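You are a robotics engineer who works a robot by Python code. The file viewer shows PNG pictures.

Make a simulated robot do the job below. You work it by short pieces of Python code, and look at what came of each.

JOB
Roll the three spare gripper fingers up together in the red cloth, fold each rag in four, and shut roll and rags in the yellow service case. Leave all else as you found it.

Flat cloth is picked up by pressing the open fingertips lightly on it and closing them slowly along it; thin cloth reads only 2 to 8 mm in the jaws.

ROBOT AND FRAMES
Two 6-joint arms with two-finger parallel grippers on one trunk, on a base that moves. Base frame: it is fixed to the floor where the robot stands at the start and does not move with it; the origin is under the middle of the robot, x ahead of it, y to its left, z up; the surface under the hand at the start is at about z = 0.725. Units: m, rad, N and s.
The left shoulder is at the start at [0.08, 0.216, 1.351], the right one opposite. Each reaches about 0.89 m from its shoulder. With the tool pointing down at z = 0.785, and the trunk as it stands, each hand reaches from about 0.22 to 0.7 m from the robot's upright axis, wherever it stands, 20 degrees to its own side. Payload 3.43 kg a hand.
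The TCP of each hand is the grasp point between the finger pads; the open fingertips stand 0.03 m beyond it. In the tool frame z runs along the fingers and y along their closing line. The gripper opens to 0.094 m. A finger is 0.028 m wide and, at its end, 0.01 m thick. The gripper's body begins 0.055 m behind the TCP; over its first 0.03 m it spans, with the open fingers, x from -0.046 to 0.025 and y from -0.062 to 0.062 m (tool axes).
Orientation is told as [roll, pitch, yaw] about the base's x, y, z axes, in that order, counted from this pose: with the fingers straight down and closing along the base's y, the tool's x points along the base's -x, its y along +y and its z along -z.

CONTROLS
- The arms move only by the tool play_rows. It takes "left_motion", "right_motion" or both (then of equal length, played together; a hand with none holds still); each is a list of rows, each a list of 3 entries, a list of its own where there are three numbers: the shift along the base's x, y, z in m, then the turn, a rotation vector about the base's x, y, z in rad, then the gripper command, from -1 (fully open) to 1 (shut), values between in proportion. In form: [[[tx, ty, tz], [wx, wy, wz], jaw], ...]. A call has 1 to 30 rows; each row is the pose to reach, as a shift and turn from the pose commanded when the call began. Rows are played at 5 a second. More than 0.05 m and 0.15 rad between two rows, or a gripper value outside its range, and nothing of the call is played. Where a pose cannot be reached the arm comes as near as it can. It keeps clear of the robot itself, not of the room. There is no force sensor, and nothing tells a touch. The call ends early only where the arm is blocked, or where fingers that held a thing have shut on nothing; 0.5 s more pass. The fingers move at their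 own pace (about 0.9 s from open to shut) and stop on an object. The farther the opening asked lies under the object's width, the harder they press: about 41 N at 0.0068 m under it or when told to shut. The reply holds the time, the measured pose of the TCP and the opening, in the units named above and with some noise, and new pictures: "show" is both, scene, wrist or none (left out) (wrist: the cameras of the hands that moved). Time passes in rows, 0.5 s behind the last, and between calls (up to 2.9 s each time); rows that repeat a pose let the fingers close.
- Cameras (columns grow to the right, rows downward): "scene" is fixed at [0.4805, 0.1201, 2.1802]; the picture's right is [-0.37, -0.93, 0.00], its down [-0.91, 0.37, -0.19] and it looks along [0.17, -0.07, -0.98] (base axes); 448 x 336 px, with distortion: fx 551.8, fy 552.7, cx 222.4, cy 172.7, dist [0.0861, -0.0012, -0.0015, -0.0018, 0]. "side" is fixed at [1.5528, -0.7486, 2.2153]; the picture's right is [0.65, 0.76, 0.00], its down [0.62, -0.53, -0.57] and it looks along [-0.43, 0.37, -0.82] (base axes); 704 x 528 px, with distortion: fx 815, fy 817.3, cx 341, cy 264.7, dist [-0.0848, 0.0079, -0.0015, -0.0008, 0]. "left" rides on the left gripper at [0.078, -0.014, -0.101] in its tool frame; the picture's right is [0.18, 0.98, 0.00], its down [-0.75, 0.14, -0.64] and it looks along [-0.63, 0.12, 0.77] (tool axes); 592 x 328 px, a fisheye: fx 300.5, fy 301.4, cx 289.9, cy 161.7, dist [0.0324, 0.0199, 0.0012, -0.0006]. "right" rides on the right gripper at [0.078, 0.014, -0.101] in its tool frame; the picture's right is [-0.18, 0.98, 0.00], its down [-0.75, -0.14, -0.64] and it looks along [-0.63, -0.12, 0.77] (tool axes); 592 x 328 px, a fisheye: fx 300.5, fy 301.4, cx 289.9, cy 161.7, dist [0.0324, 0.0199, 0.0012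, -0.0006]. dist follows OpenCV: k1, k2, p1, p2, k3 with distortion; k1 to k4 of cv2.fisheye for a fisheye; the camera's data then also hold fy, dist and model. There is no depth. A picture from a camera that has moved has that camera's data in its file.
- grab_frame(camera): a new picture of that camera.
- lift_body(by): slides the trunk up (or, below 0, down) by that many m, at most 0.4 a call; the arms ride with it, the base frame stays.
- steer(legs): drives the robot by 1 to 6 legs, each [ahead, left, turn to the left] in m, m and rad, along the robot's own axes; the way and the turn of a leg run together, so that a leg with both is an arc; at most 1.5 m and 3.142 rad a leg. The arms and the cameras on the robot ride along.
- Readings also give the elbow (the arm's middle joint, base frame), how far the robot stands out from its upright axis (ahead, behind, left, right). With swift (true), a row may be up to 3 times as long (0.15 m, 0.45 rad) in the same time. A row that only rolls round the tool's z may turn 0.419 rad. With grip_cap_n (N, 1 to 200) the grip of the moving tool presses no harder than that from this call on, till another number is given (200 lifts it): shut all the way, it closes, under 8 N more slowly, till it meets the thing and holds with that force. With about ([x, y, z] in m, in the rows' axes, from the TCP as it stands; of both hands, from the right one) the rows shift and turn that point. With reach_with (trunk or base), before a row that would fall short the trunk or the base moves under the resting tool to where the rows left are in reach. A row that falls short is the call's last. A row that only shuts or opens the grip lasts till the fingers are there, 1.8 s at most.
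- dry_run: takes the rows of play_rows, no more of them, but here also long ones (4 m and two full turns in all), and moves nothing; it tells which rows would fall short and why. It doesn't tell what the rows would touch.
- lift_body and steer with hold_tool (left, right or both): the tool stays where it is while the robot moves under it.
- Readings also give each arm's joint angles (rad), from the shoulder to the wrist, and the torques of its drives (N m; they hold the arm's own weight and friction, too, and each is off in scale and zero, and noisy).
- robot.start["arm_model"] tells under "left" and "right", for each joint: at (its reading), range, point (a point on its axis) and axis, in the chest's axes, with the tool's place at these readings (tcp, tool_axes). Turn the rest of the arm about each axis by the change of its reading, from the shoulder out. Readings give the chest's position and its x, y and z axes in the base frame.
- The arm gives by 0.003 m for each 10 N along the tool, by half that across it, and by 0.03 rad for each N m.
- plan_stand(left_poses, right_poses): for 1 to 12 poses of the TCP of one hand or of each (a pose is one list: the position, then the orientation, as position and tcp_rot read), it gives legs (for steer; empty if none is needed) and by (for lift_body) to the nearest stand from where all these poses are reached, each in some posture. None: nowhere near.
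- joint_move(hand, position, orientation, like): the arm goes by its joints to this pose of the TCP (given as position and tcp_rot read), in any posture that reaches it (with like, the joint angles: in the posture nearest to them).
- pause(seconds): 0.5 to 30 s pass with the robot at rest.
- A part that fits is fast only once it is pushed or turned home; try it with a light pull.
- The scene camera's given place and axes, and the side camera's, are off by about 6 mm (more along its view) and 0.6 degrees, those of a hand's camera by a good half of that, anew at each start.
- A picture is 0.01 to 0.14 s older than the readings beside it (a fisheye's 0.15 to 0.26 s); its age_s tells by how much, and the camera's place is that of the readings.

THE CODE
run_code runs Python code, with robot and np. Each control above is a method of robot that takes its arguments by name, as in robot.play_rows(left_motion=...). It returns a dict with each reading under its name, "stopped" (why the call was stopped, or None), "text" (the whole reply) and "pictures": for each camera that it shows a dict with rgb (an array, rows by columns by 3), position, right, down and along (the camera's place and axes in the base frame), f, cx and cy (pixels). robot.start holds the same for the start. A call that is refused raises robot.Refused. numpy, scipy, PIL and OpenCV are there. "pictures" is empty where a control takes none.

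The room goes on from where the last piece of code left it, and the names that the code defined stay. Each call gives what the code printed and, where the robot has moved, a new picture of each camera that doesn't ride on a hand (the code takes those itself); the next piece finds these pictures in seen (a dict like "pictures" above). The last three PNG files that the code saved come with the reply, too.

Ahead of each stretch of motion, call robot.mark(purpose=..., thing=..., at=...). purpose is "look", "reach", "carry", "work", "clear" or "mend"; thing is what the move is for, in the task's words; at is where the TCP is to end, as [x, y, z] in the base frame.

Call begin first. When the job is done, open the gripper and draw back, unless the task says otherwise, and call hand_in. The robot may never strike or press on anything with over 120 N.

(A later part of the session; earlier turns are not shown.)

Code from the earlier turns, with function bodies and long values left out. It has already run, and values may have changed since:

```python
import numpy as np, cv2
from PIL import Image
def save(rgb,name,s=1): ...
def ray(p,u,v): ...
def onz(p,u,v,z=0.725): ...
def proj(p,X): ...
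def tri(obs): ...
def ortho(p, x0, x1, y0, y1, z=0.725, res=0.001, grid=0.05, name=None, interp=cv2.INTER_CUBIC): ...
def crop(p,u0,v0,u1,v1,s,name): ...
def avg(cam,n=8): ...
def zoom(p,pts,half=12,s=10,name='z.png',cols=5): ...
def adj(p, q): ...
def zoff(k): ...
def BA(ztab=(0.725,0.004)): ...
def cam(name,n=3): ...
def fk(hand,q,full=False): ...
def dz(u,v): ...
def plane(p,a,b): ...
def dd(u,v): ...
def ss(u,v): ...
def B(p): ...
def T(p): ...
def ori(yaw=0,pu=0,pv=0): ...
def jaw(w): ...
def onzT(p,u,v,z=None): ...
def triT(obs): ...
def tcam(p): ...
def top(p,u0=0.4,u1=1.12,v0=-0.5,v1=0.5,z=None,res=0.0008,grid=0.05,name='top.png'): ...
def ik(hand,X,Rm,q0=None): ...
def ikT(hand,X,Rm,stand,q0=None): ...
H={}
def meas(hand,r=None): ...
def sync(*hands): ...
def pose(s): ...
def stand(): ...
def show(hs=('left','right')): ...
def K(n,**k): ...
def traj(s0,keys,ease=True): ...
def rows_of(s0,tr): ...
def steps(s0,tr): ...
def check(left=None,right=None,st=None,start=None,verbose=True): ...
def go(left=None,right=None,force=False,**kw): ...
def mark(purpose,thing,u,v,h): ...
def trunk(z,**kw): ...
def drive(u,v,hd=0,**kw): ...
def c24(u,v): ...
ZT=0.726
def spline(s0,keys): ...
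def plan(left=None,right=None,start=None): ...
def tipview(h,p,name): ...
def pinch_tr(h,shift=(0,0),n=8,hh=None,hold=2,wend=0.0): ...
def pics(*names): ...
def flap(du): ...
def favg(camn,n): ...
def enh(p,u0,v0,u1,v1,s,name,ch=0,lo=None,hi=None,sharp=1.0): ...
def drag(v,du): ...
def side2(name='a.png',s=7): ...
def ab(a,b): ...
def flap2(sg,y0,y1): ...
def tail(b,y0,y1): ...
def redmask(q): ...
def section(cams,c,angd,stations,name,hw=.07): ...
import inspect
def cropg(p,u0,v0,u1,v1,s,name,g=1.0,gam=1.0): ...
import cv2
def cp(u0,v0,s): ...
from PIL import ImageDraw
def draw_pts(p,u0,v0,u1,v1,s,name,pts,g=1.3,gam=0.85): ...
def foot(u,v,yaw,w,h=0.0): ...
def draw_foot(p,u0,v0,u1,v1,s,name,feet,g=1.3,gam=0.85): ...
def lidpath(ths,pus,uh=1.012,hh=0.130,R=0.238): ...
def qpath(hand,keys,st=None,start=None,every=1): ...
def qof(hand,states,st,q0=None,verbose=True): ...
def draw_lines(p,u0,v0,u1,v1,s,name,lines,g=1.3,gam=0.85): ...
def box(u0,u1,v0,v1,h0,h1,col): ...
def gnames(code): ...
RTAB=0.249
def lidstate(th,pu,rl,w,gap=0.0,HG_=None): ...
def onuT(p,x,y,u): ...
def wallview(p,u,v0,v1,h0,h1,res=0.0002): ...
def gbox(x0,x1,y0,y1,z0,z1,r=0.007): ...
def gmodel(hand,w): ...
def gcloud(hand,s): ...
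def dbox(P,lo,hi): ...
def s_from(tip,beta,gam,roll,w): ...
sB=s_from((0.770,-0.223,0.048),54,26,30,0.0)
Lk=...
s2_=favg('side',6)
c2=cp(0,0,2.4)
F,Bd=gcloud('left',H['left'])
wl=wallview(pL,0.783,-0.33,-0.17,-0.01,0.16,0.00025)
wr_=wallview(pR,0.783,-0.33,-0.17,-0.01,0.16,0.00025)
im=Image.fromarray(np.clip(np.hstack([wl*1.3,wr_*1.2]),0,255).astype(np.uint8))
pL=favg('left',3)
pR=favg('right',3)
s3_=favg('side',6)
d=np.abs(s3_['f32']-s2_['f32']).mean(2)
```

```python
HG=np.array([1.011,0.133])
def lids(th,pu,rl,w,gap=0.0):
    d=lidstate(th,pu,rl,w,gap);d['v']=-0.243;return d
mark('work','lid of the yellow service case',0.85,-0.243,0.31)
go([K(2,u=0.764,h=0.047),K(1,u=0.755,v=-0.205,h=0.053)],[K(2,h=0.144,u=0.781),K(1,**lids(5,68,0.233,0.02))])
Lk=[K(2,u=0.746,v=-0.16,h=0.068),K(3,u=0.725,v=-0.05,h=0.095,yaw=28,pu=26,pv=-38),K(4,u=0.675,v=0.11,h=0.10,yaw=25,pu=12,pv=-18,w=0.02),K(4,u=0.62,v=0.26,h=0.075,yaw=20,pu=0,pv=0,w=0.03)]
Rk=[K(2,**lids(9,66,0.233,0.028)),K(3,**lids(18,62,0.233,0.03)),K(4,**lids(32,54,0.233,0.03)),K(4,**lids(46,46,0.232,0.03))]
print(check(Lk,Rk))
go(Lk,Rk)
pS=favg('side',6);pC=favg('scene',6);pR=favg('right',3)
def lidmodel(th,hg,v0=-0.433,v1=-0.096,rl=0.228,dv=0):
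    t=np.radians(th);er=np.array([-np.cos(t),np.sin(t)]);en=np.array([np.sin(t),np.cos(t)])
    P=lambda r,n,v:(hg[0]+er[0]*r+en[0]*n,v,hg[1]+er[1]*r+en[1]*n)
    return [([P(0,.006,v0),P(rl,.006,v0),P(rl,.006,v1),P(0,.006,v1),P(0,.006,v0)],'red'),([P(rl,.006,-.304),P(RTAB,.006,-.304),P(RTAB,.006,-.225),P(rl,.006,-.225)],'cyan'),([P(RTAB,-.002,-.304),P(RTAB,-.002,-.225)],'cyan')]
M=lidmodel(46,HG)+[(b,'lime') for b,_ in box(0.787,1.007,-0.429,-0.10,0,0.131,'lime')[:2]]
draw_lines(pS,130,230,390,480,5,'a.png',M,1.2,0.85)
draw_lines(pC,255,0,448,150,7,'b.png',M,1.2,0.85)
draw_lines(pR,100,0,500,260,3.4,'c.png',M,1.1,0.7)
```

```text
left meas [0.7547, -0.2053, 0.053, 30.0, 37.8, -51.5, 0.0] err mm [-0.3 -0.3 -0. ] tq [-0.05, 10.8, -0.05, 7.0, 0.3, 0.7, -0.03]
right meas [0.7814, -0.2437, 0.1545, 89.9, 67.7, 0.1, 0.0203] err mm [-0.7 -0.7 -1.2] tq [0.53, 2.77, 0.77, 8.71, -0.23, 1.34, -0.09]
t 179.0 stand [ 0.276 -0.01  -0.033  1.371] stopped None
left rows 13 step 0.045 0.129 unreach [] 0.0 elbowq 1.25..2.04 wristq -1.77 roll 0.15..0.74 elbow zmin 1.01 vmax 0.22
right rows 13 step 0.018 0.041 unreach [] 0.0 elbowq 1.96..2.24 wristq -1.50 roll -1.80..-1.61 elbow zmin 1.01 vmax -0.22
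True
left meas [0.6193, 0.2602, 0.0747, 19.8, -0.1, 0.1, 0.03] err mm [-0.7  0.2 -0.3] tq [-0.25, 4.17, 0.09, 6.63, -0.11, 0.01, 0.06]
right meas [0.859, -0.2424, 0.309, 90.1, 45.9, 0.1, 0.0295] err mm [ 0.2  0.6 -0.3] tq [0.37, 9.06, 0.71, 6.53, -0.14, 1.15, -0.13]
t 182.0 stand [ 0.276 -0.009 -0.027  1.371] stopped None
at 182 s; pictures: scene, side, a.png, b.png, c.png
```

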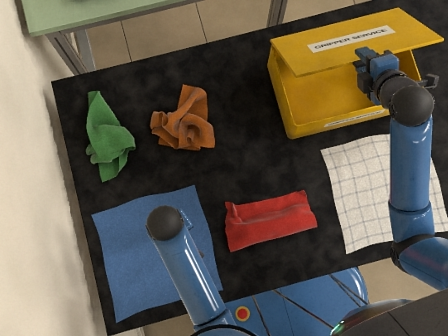

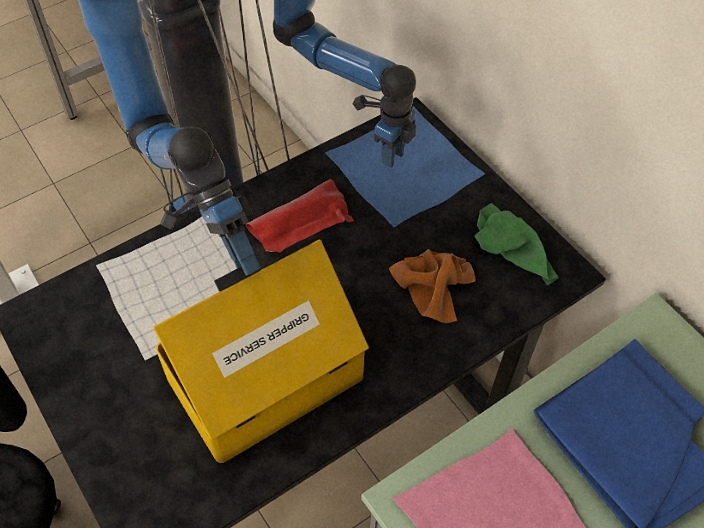

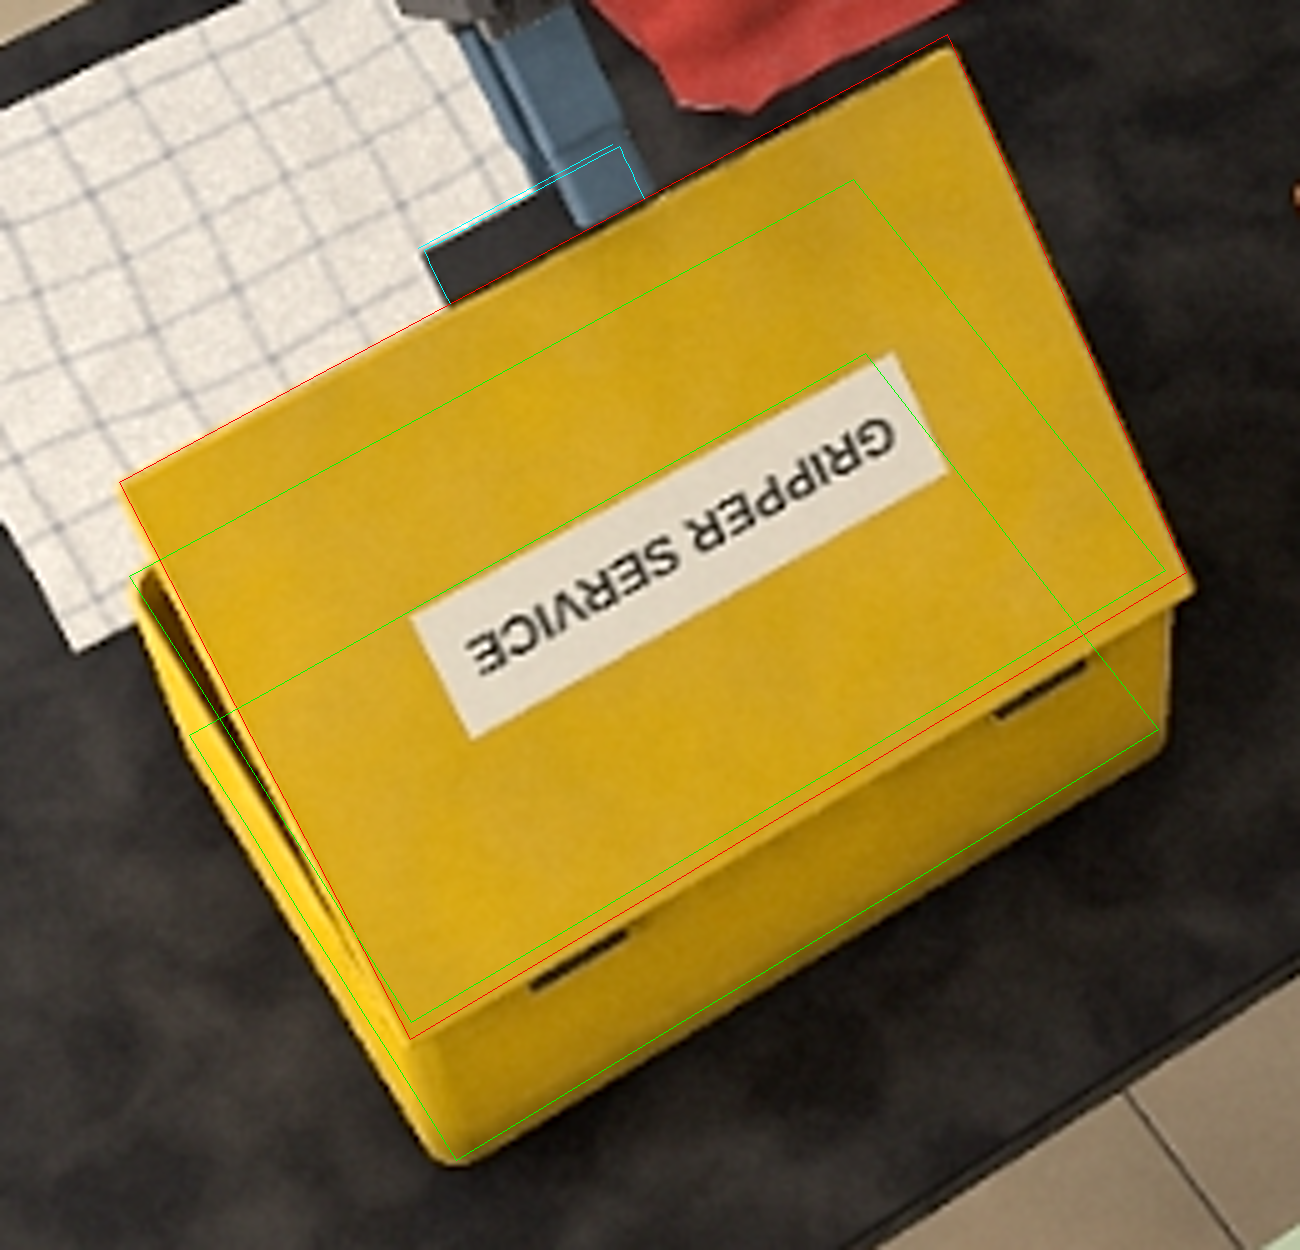

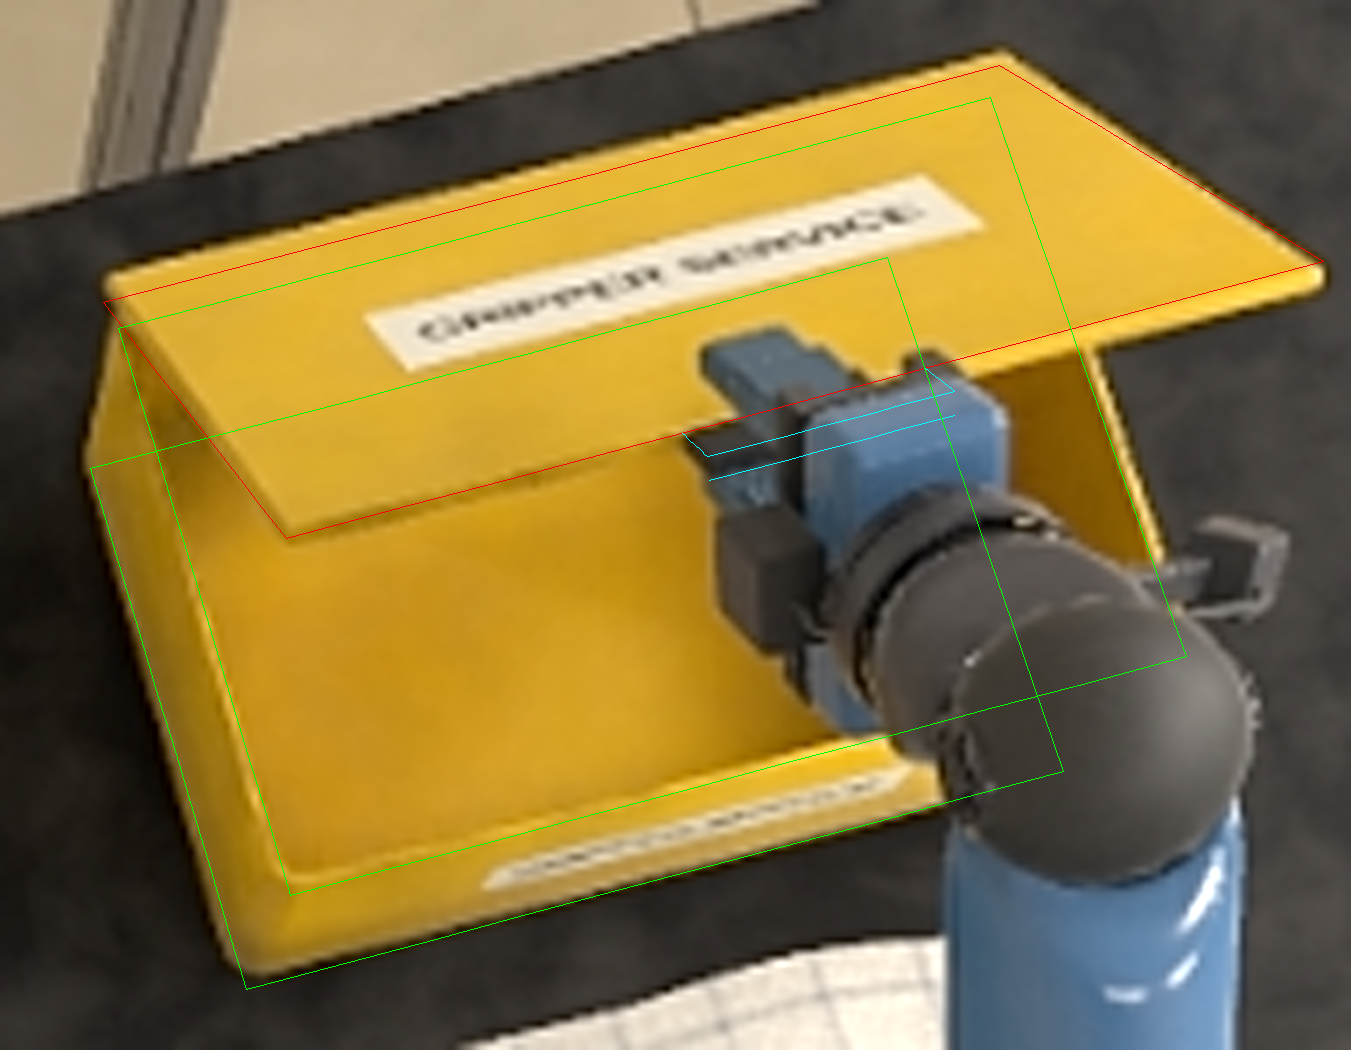

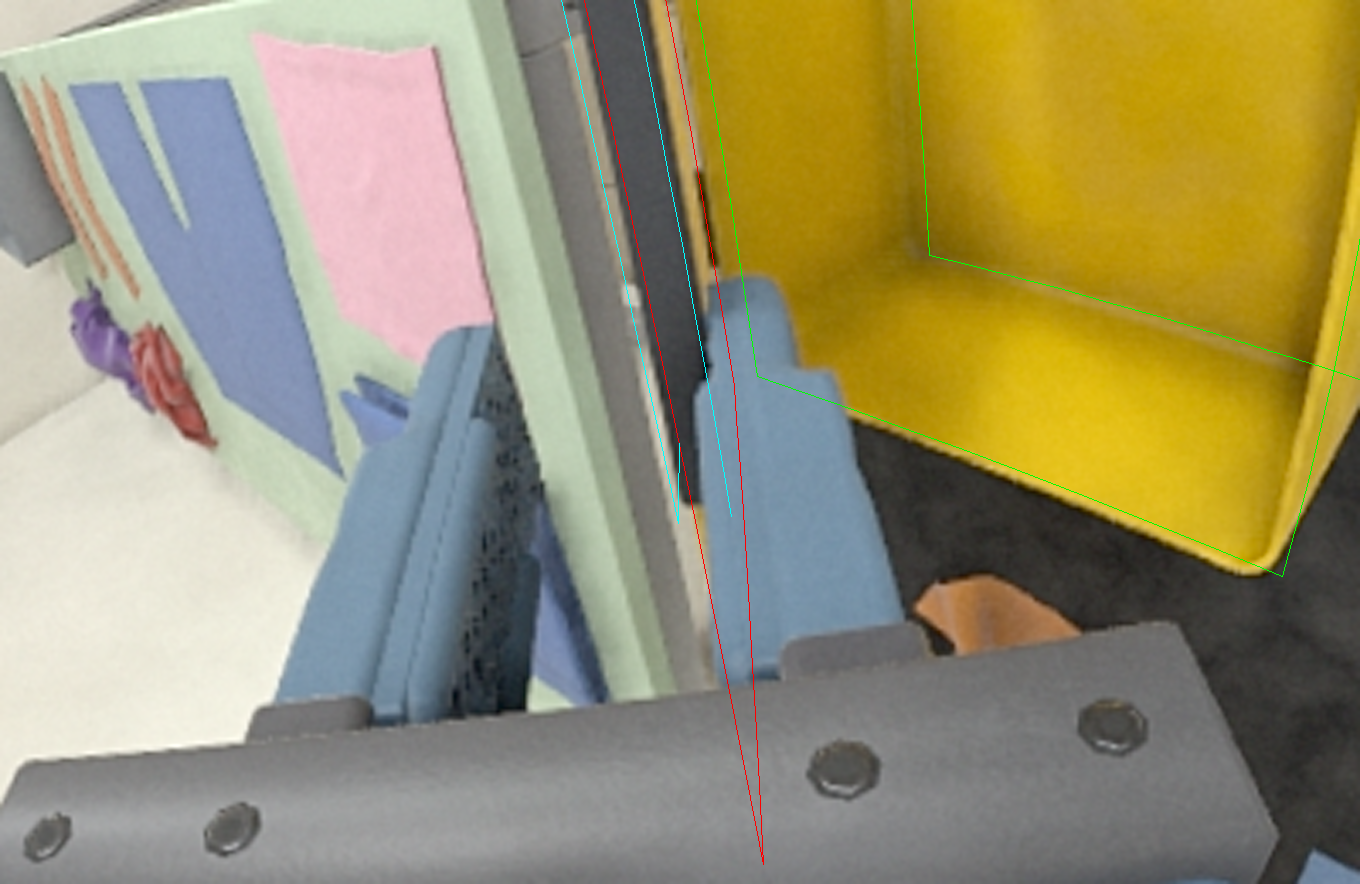

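```python
HG=np.array([1.015,0.132]);RTAB=0.253
Rk=[K(3,**lids(60,38,0.234,0.03)),K(3,**lids(75,30,0.231,0.03)),K(3,**lids(88,23,0.228,0.03)),K(3,**lids(97,20,0.226,0.03))]
print(check(None,Rk))
mark('work','lid of the yellow service case',1.058,-0.243,0.36)
go(None,Rk)
pS=favg('side',6);pC=favg('scene',6);pR=favg('right',3)
M=lidmodel(97,HG,rl=0.232)+[(b,'lime') for b,_ in box(0.789,1.009,-0.429,-0.10,0,0.131,'lime')[:2]]
draw_lines(pS,130,230,420,480,4.6,'a.png',M,1.2,0.85)
draw_lines(pR,100,0,500,260,3.4,'c.png',M,1.1,0.7)
```

```text
right rows 12 step 0.023 0.051 unreach [] 0.0 elbowq 1.08..2.16 wristq -1.82 roll -1.61..-1.60 elbow zmin 1.02 vmax -0.23
True
right meas [1.0549, -0.2432, 0.3608, 90.0, 20.0, -0.2, 0.0293] err mm [ 0.3 -0.2 -0.9] tq [0.39, 20.98, 0.65, 7.13, -0.2, 0.47, -0.11]
t 184.8 stand [ 0.276 -0.009 -0.027  1.371] stopped None
at 185 s; pictures: scene, side, a.png, c.png
```

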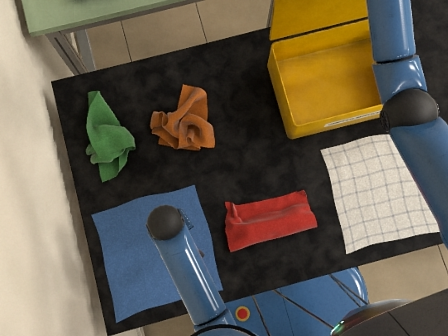

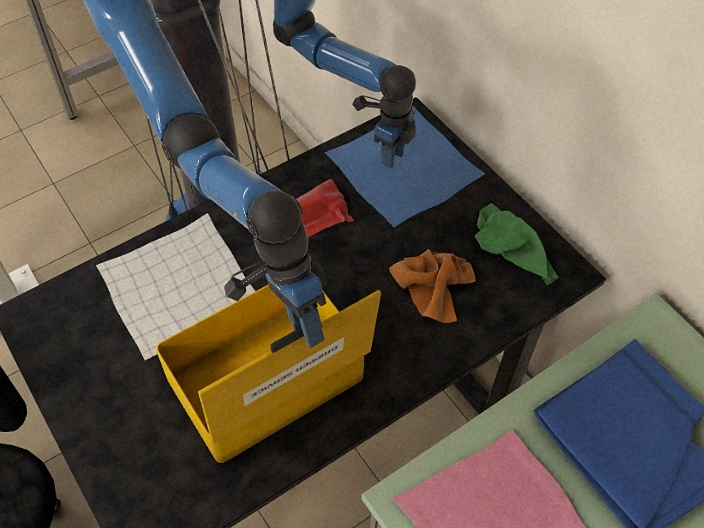

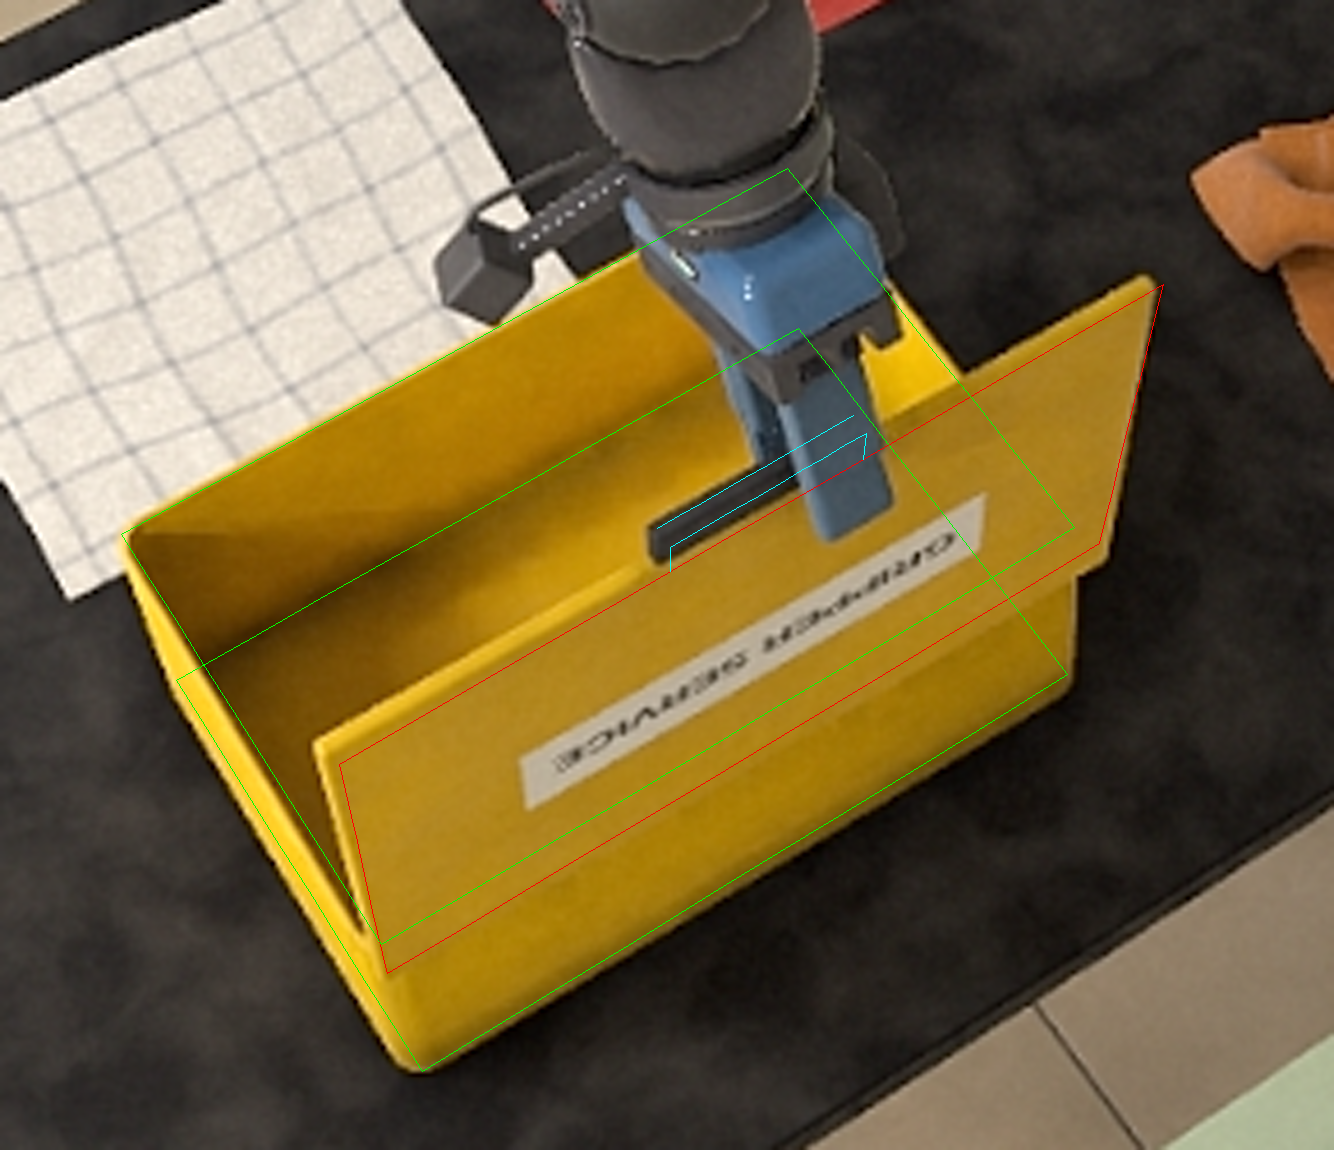

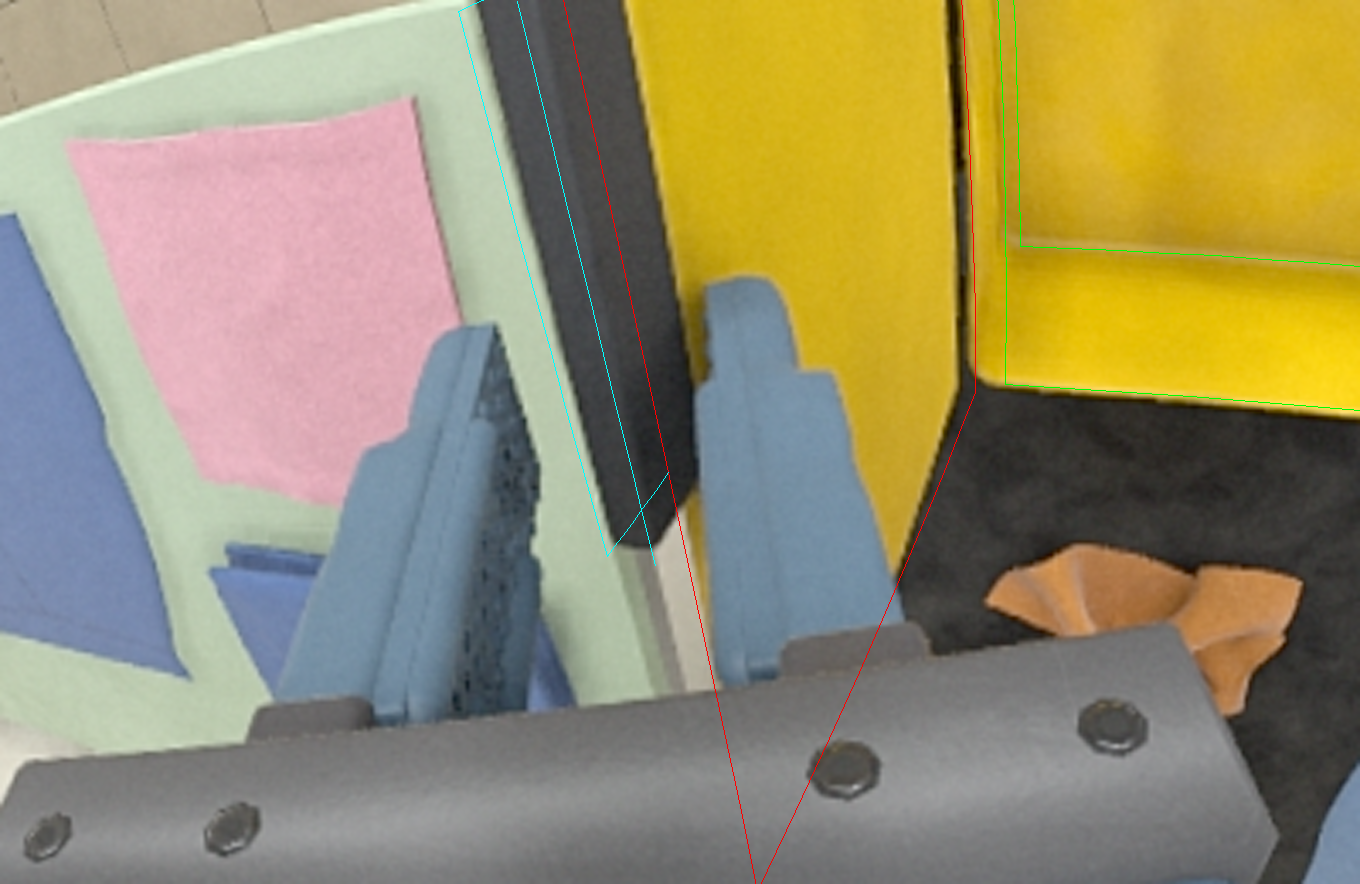

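```python
s_=lids(102,20,0.226,0.03)
Rk=[K(3,**s_),K(1,w=0.04,u=s_['u']-0.002)]
Rk2=[K(2,u=s_['u']-0.024,h=s_['h']+0.055,w=0.045,pu=22),K(4,u=0.92,v=-0.22,h=0.39,pu=32),K(5,u=0.74,v=-0.11,h=0.26,pu=27,w=0.06),K(4,u=0.625,v=-0.01,h=0.13,pu=10,w=0.072),K(3,u=0.577,v=0.018,h=0.06,pu=0)]
print(check(None,Rk+Rk2))
Rk3=[K(3,h=0.001),K(3,h=0.06),K(3,u=0.635,v=-0.05,h=0.15,pu=12),K(3,u=0.73,v=-0.17,h=0.205,pu=19),K(3,u=0.84,v=-0.262,h=0.205),K(3,u=0.885,v=-0.265,h=0.11),K(2,u=0.895,h=0.055),K(3,u=0.94,h=0.03),K(2,u=0.968,h=0.015,pu=18)]
print(check(None,Rk+Rk2+Rk3))
```

```text
right rows 25 step 0.048 0.078 unreach [] 0.0 elbowq 0.93..2.30 wristq -1.98 roll -1.60..-0.74 elbow zmin 1.01 vmax -0.20
True
right rows 55 step 0.049 0.077 unreach [] 0.0 elbowq 0.51..2.30 wristq -1.98 roll -1.66..-0.74 elbow zmin 1.01 vmax -0.20
True
at 185 s; pictures: none, as the robot has not moved
```

```python
mark('work','lid of the yellow service case',s_['u'],-0.243,s_['h'])
go(None,Rk)
mark('reach','roll of fingers in the red cloth',0.577,0.018,0.06)
go(None,Rk2)
pS=favg('side',6);pC=favg('scene',6);pR=favg('right',4)
M=lidmodel(101,np.array([1.019,0.131]),rl=0.235)+[(b,'lime') for b,_ in box(0.789,1.015,-0.429,-0.10,0,0.131,'lime')[:2]]
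draw_lines(pS,130,230,420,480,4.6,'a.png',M,1.2,0.85)
draw_lines(pC,255,0,448,150,7,'b.png',M,1.2,0.85)
draw_foot(pR,100,0,500,260,3.4,'c.png',[(0.577,0.018,90,0.072,0.0)],1.15)
```

```text
right meas [1.0728, -0.2429, 0.3583, 90.0, 20.1, -0.1, 0.0405] err mm [ 0.7  0.1 -0.3] tq [0.23, 20.86, 0.77, 6.78, -0.19, 0.09, -0.14]
t 186.1 stand [ 0.276 -0.009 -0.027  1.371] stopped None
right meas [0.5771, 0.0182, 0.0595, 90.0, 0.1, 0.1, 0.0725] err mm [ 0.1  0.2 -0.5] tq [0.53, 5.7, 0.75, 6.94, -0.14, -0.12, -0.15]
t 190.7 stand [ 0.276 -0.009 -0.027  1.371] stopped None
at 191 s; pictures: scene, side, a.png, b.png, c.png
```

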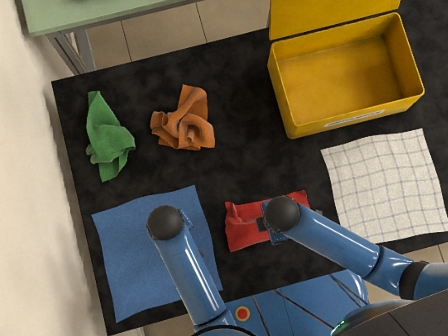

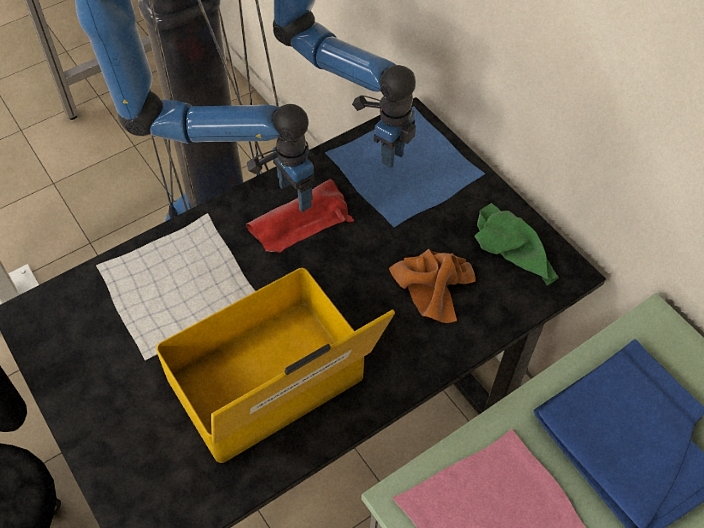

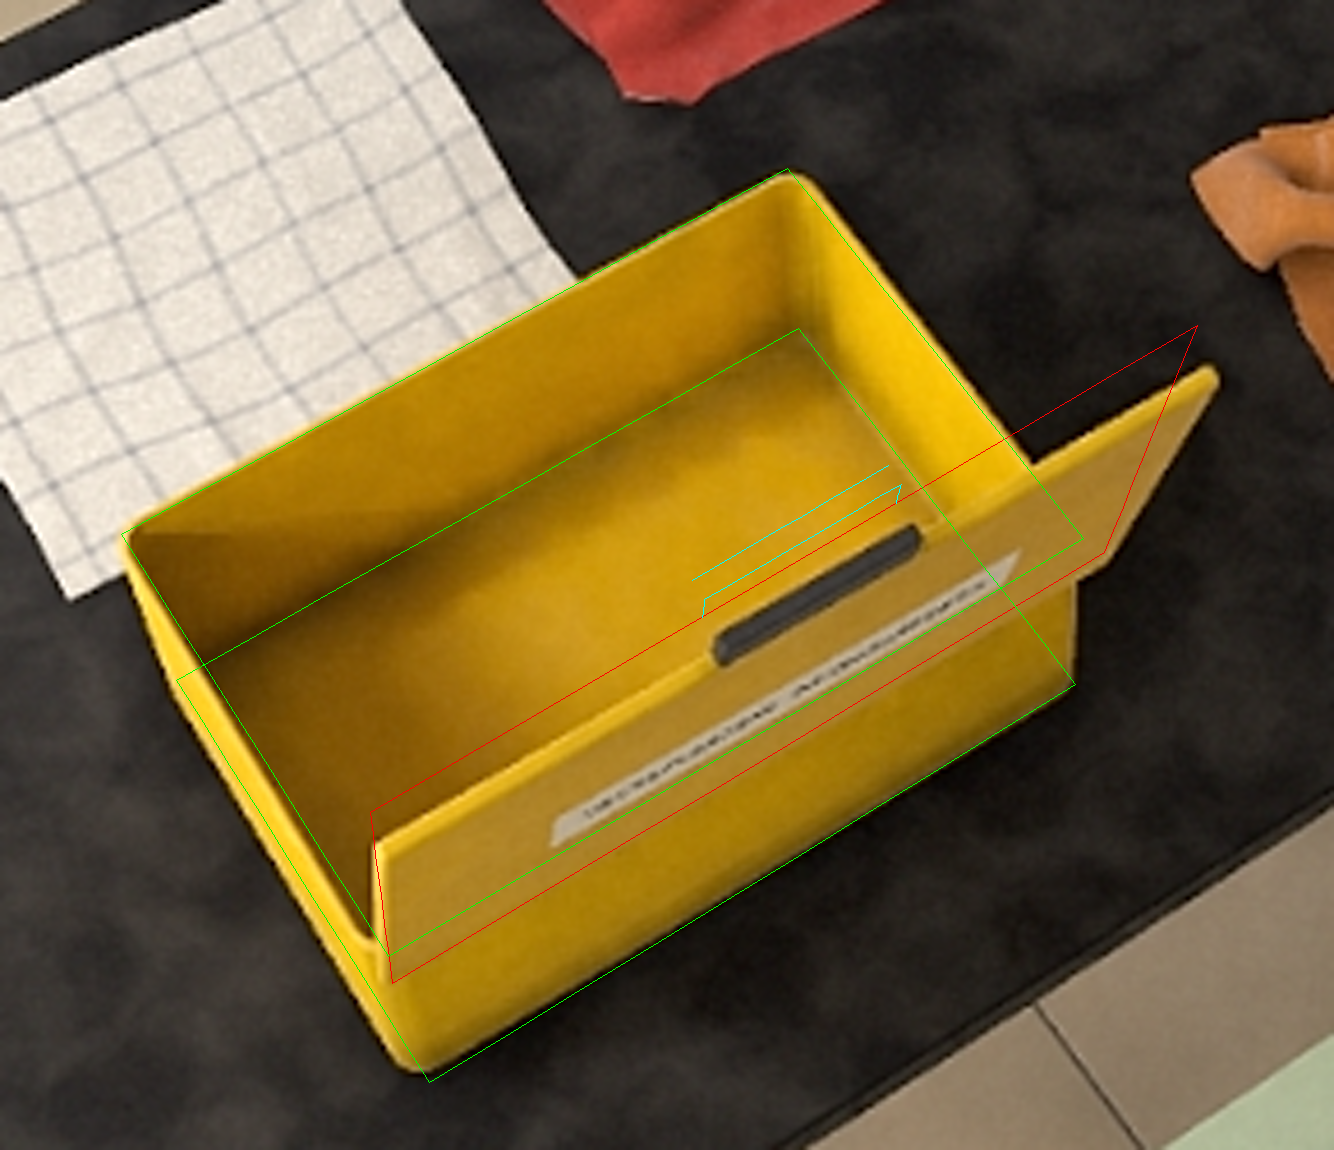

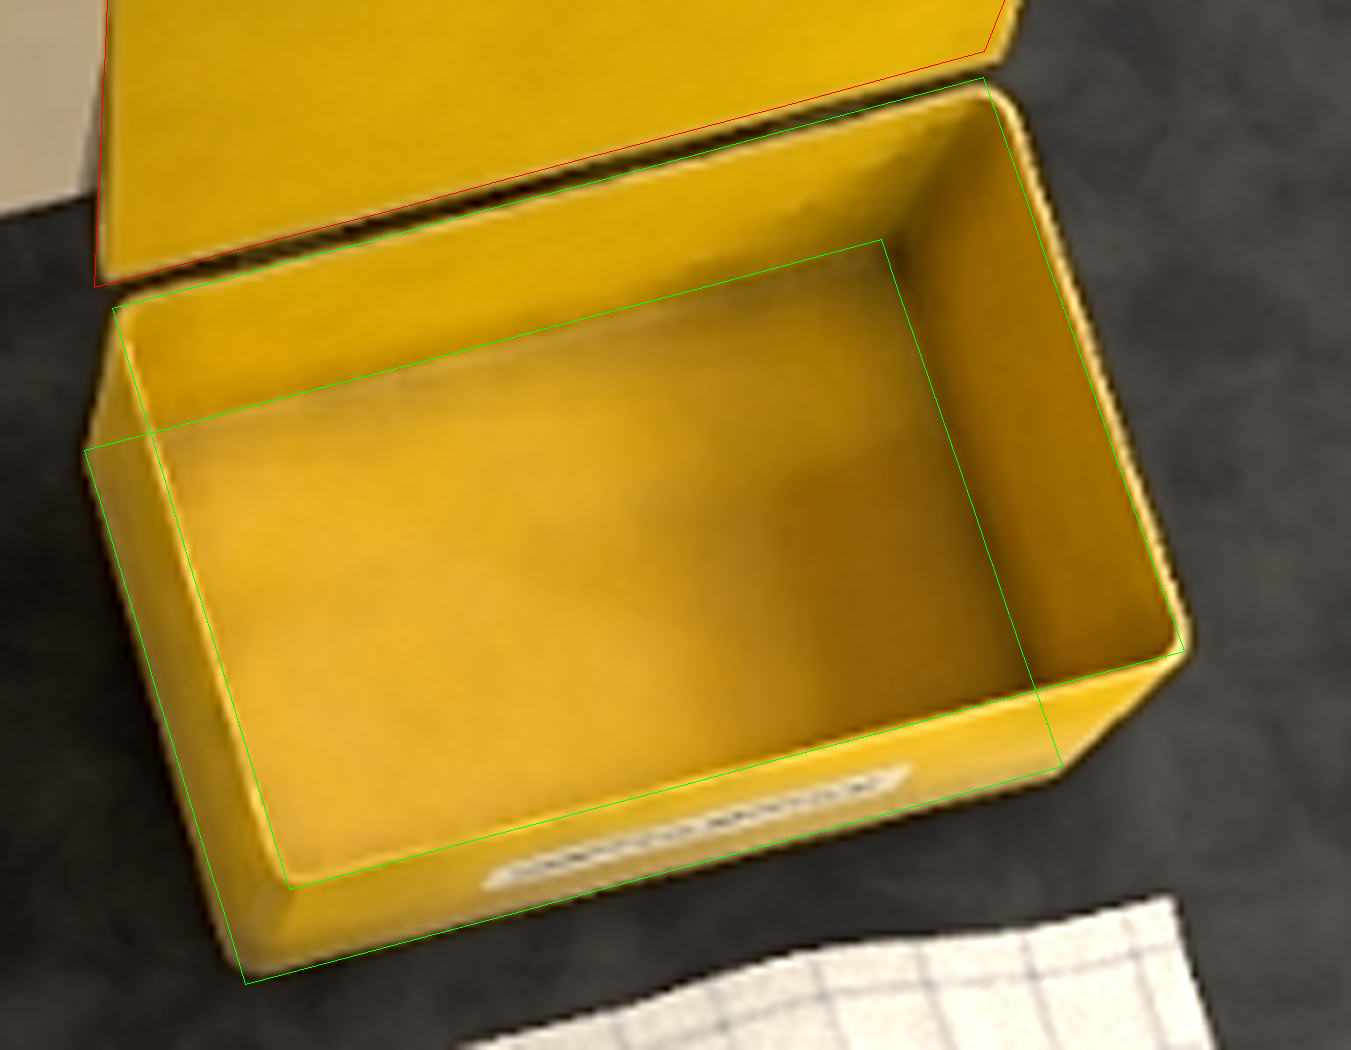

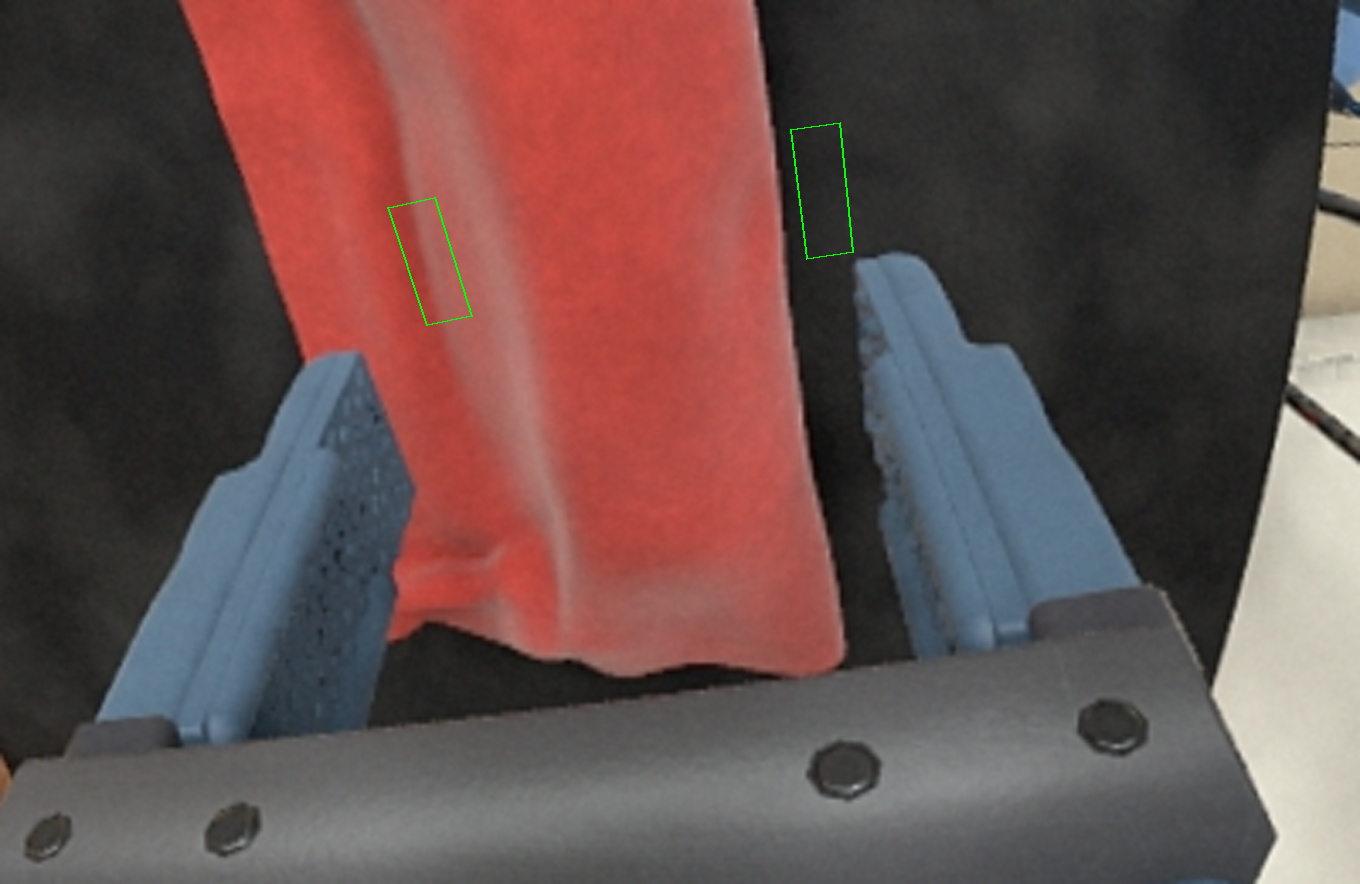

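```python
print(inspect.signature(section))
top(pR,0.52,0.68,-0.08,0.12,z=ZT+0.015,res=0.00018,grid=0.01,name='a.png')
top(pS,0.52,0.68,-0.11,0.15,z=ZT+0.0,res=0.0002,grid=0.02,name='b.png')
a=np.array(Image.open('b.png')).astype(float);Image.fromarray(np.clip(a*1.5,0,255).astype(np.uint8)).save('b.png')
print(T(np.array(pR['position'])))
```

```text
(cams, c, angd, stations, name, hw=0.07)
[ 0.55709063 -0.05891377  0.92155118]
at 191 s; pictures: a.png, b.png
```

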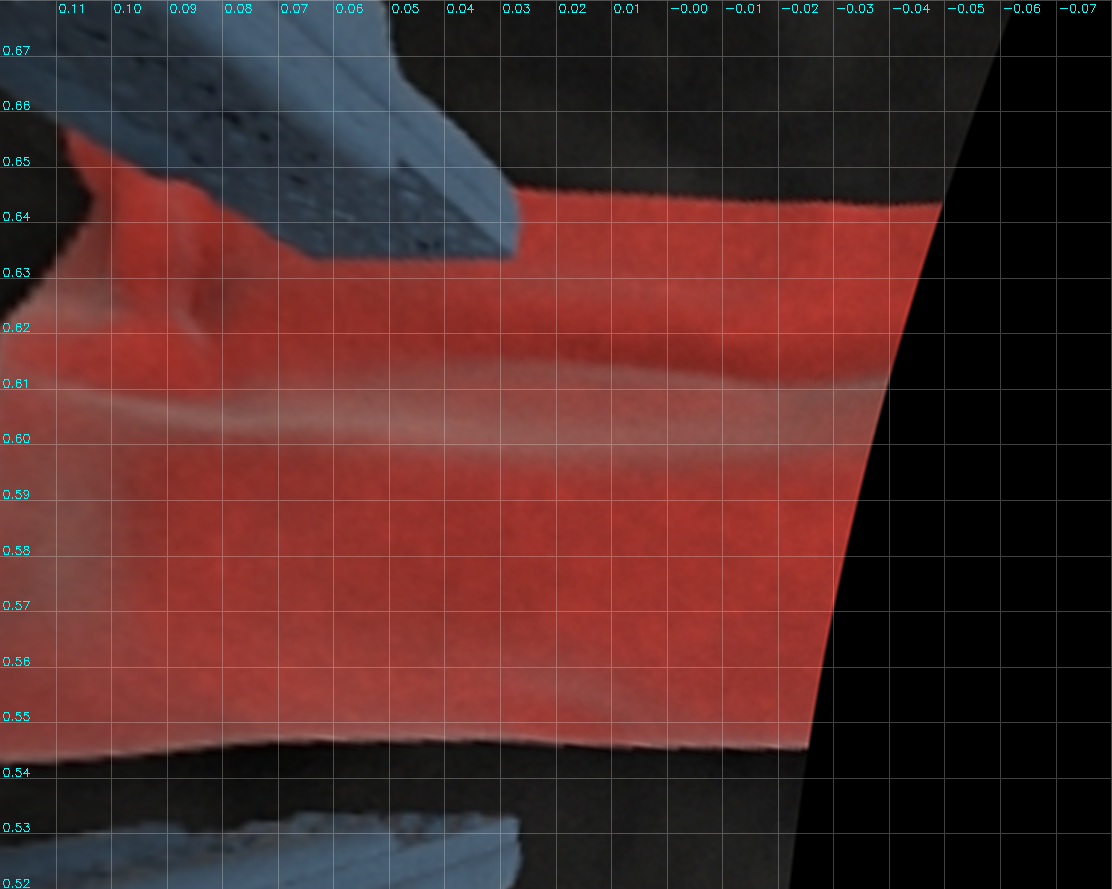

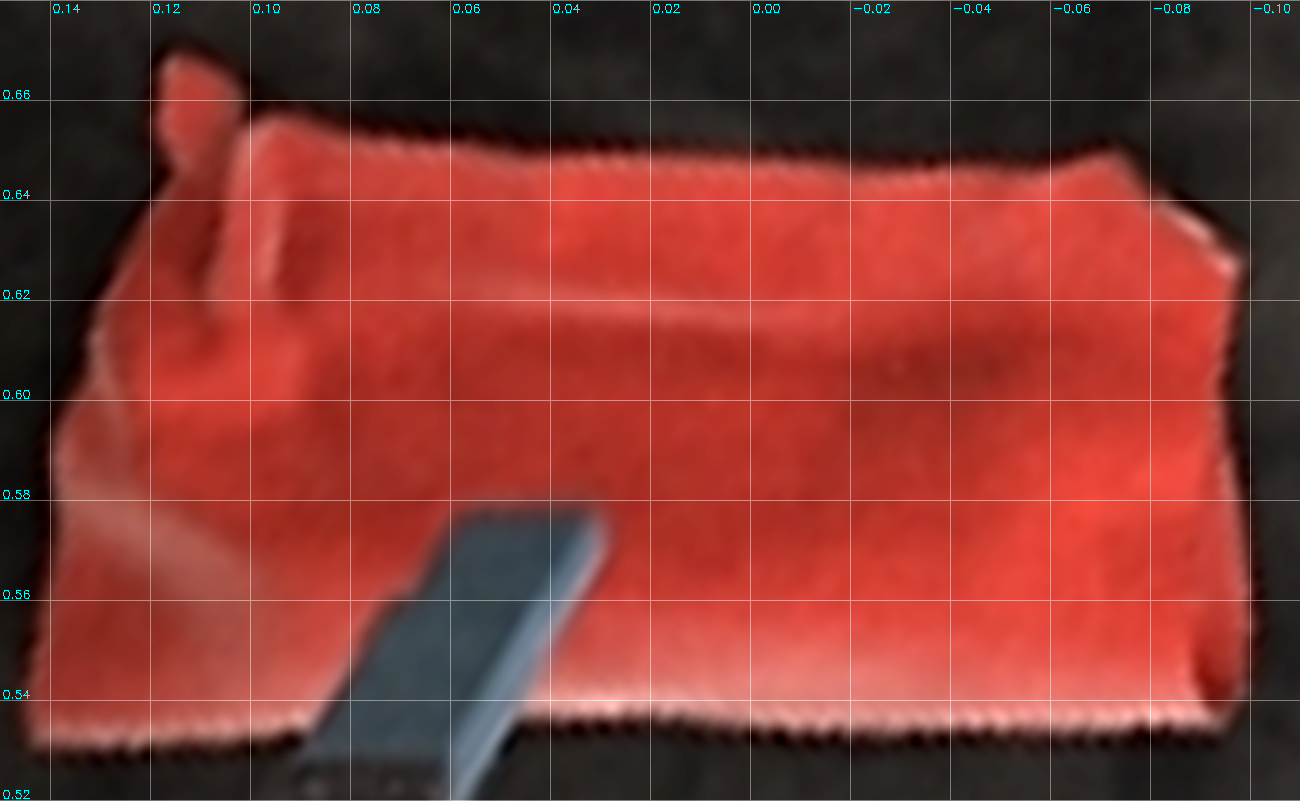

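```python
mark('reach','roll of fingers in the red cloth',0.58,0.018,0.001)
go(None,[K(2,u=0.5745,h=0.022,w=0.067),K(3,h=0.0012)])
go(None,[K(5,u=0.580,w=0.036),K(2,w=0.0)])
pS=favg('side',6);pR=favg('right',3)
cropg(pS,235,160,365,260,10,'a.png',1.5,1.0)
cropg(pR,100,0,500,240,3.4,'b.png',1.15,0.85)
```

```text
right meas [0.5746, 0.0176, 0.0009, 90.0, 0.1, 0.1, 0.0675] err mm [ 0.1 -0.4 -0.3] tq [0.13, 5.9, 0.76, 6.86, -0.21, -0.02, -0.09]
t 192.0 stand [ 0.276 -0.009 -0.027  1.371] stopped None
right meas [0.5822, 0.0201, 0.0061, 89.9, 0.4, 0.1, 0.032] err mm [2.2 2.1 4.9] tq [-0.63, 0.69, 0.75, 2.37, 0.13, -0.34, -0.08]
t 194.8 stand [ 0.275 -0.009 -0.027  1.371] stopped None
at 195 s; pictures: scene, side, a.png, b.png
```

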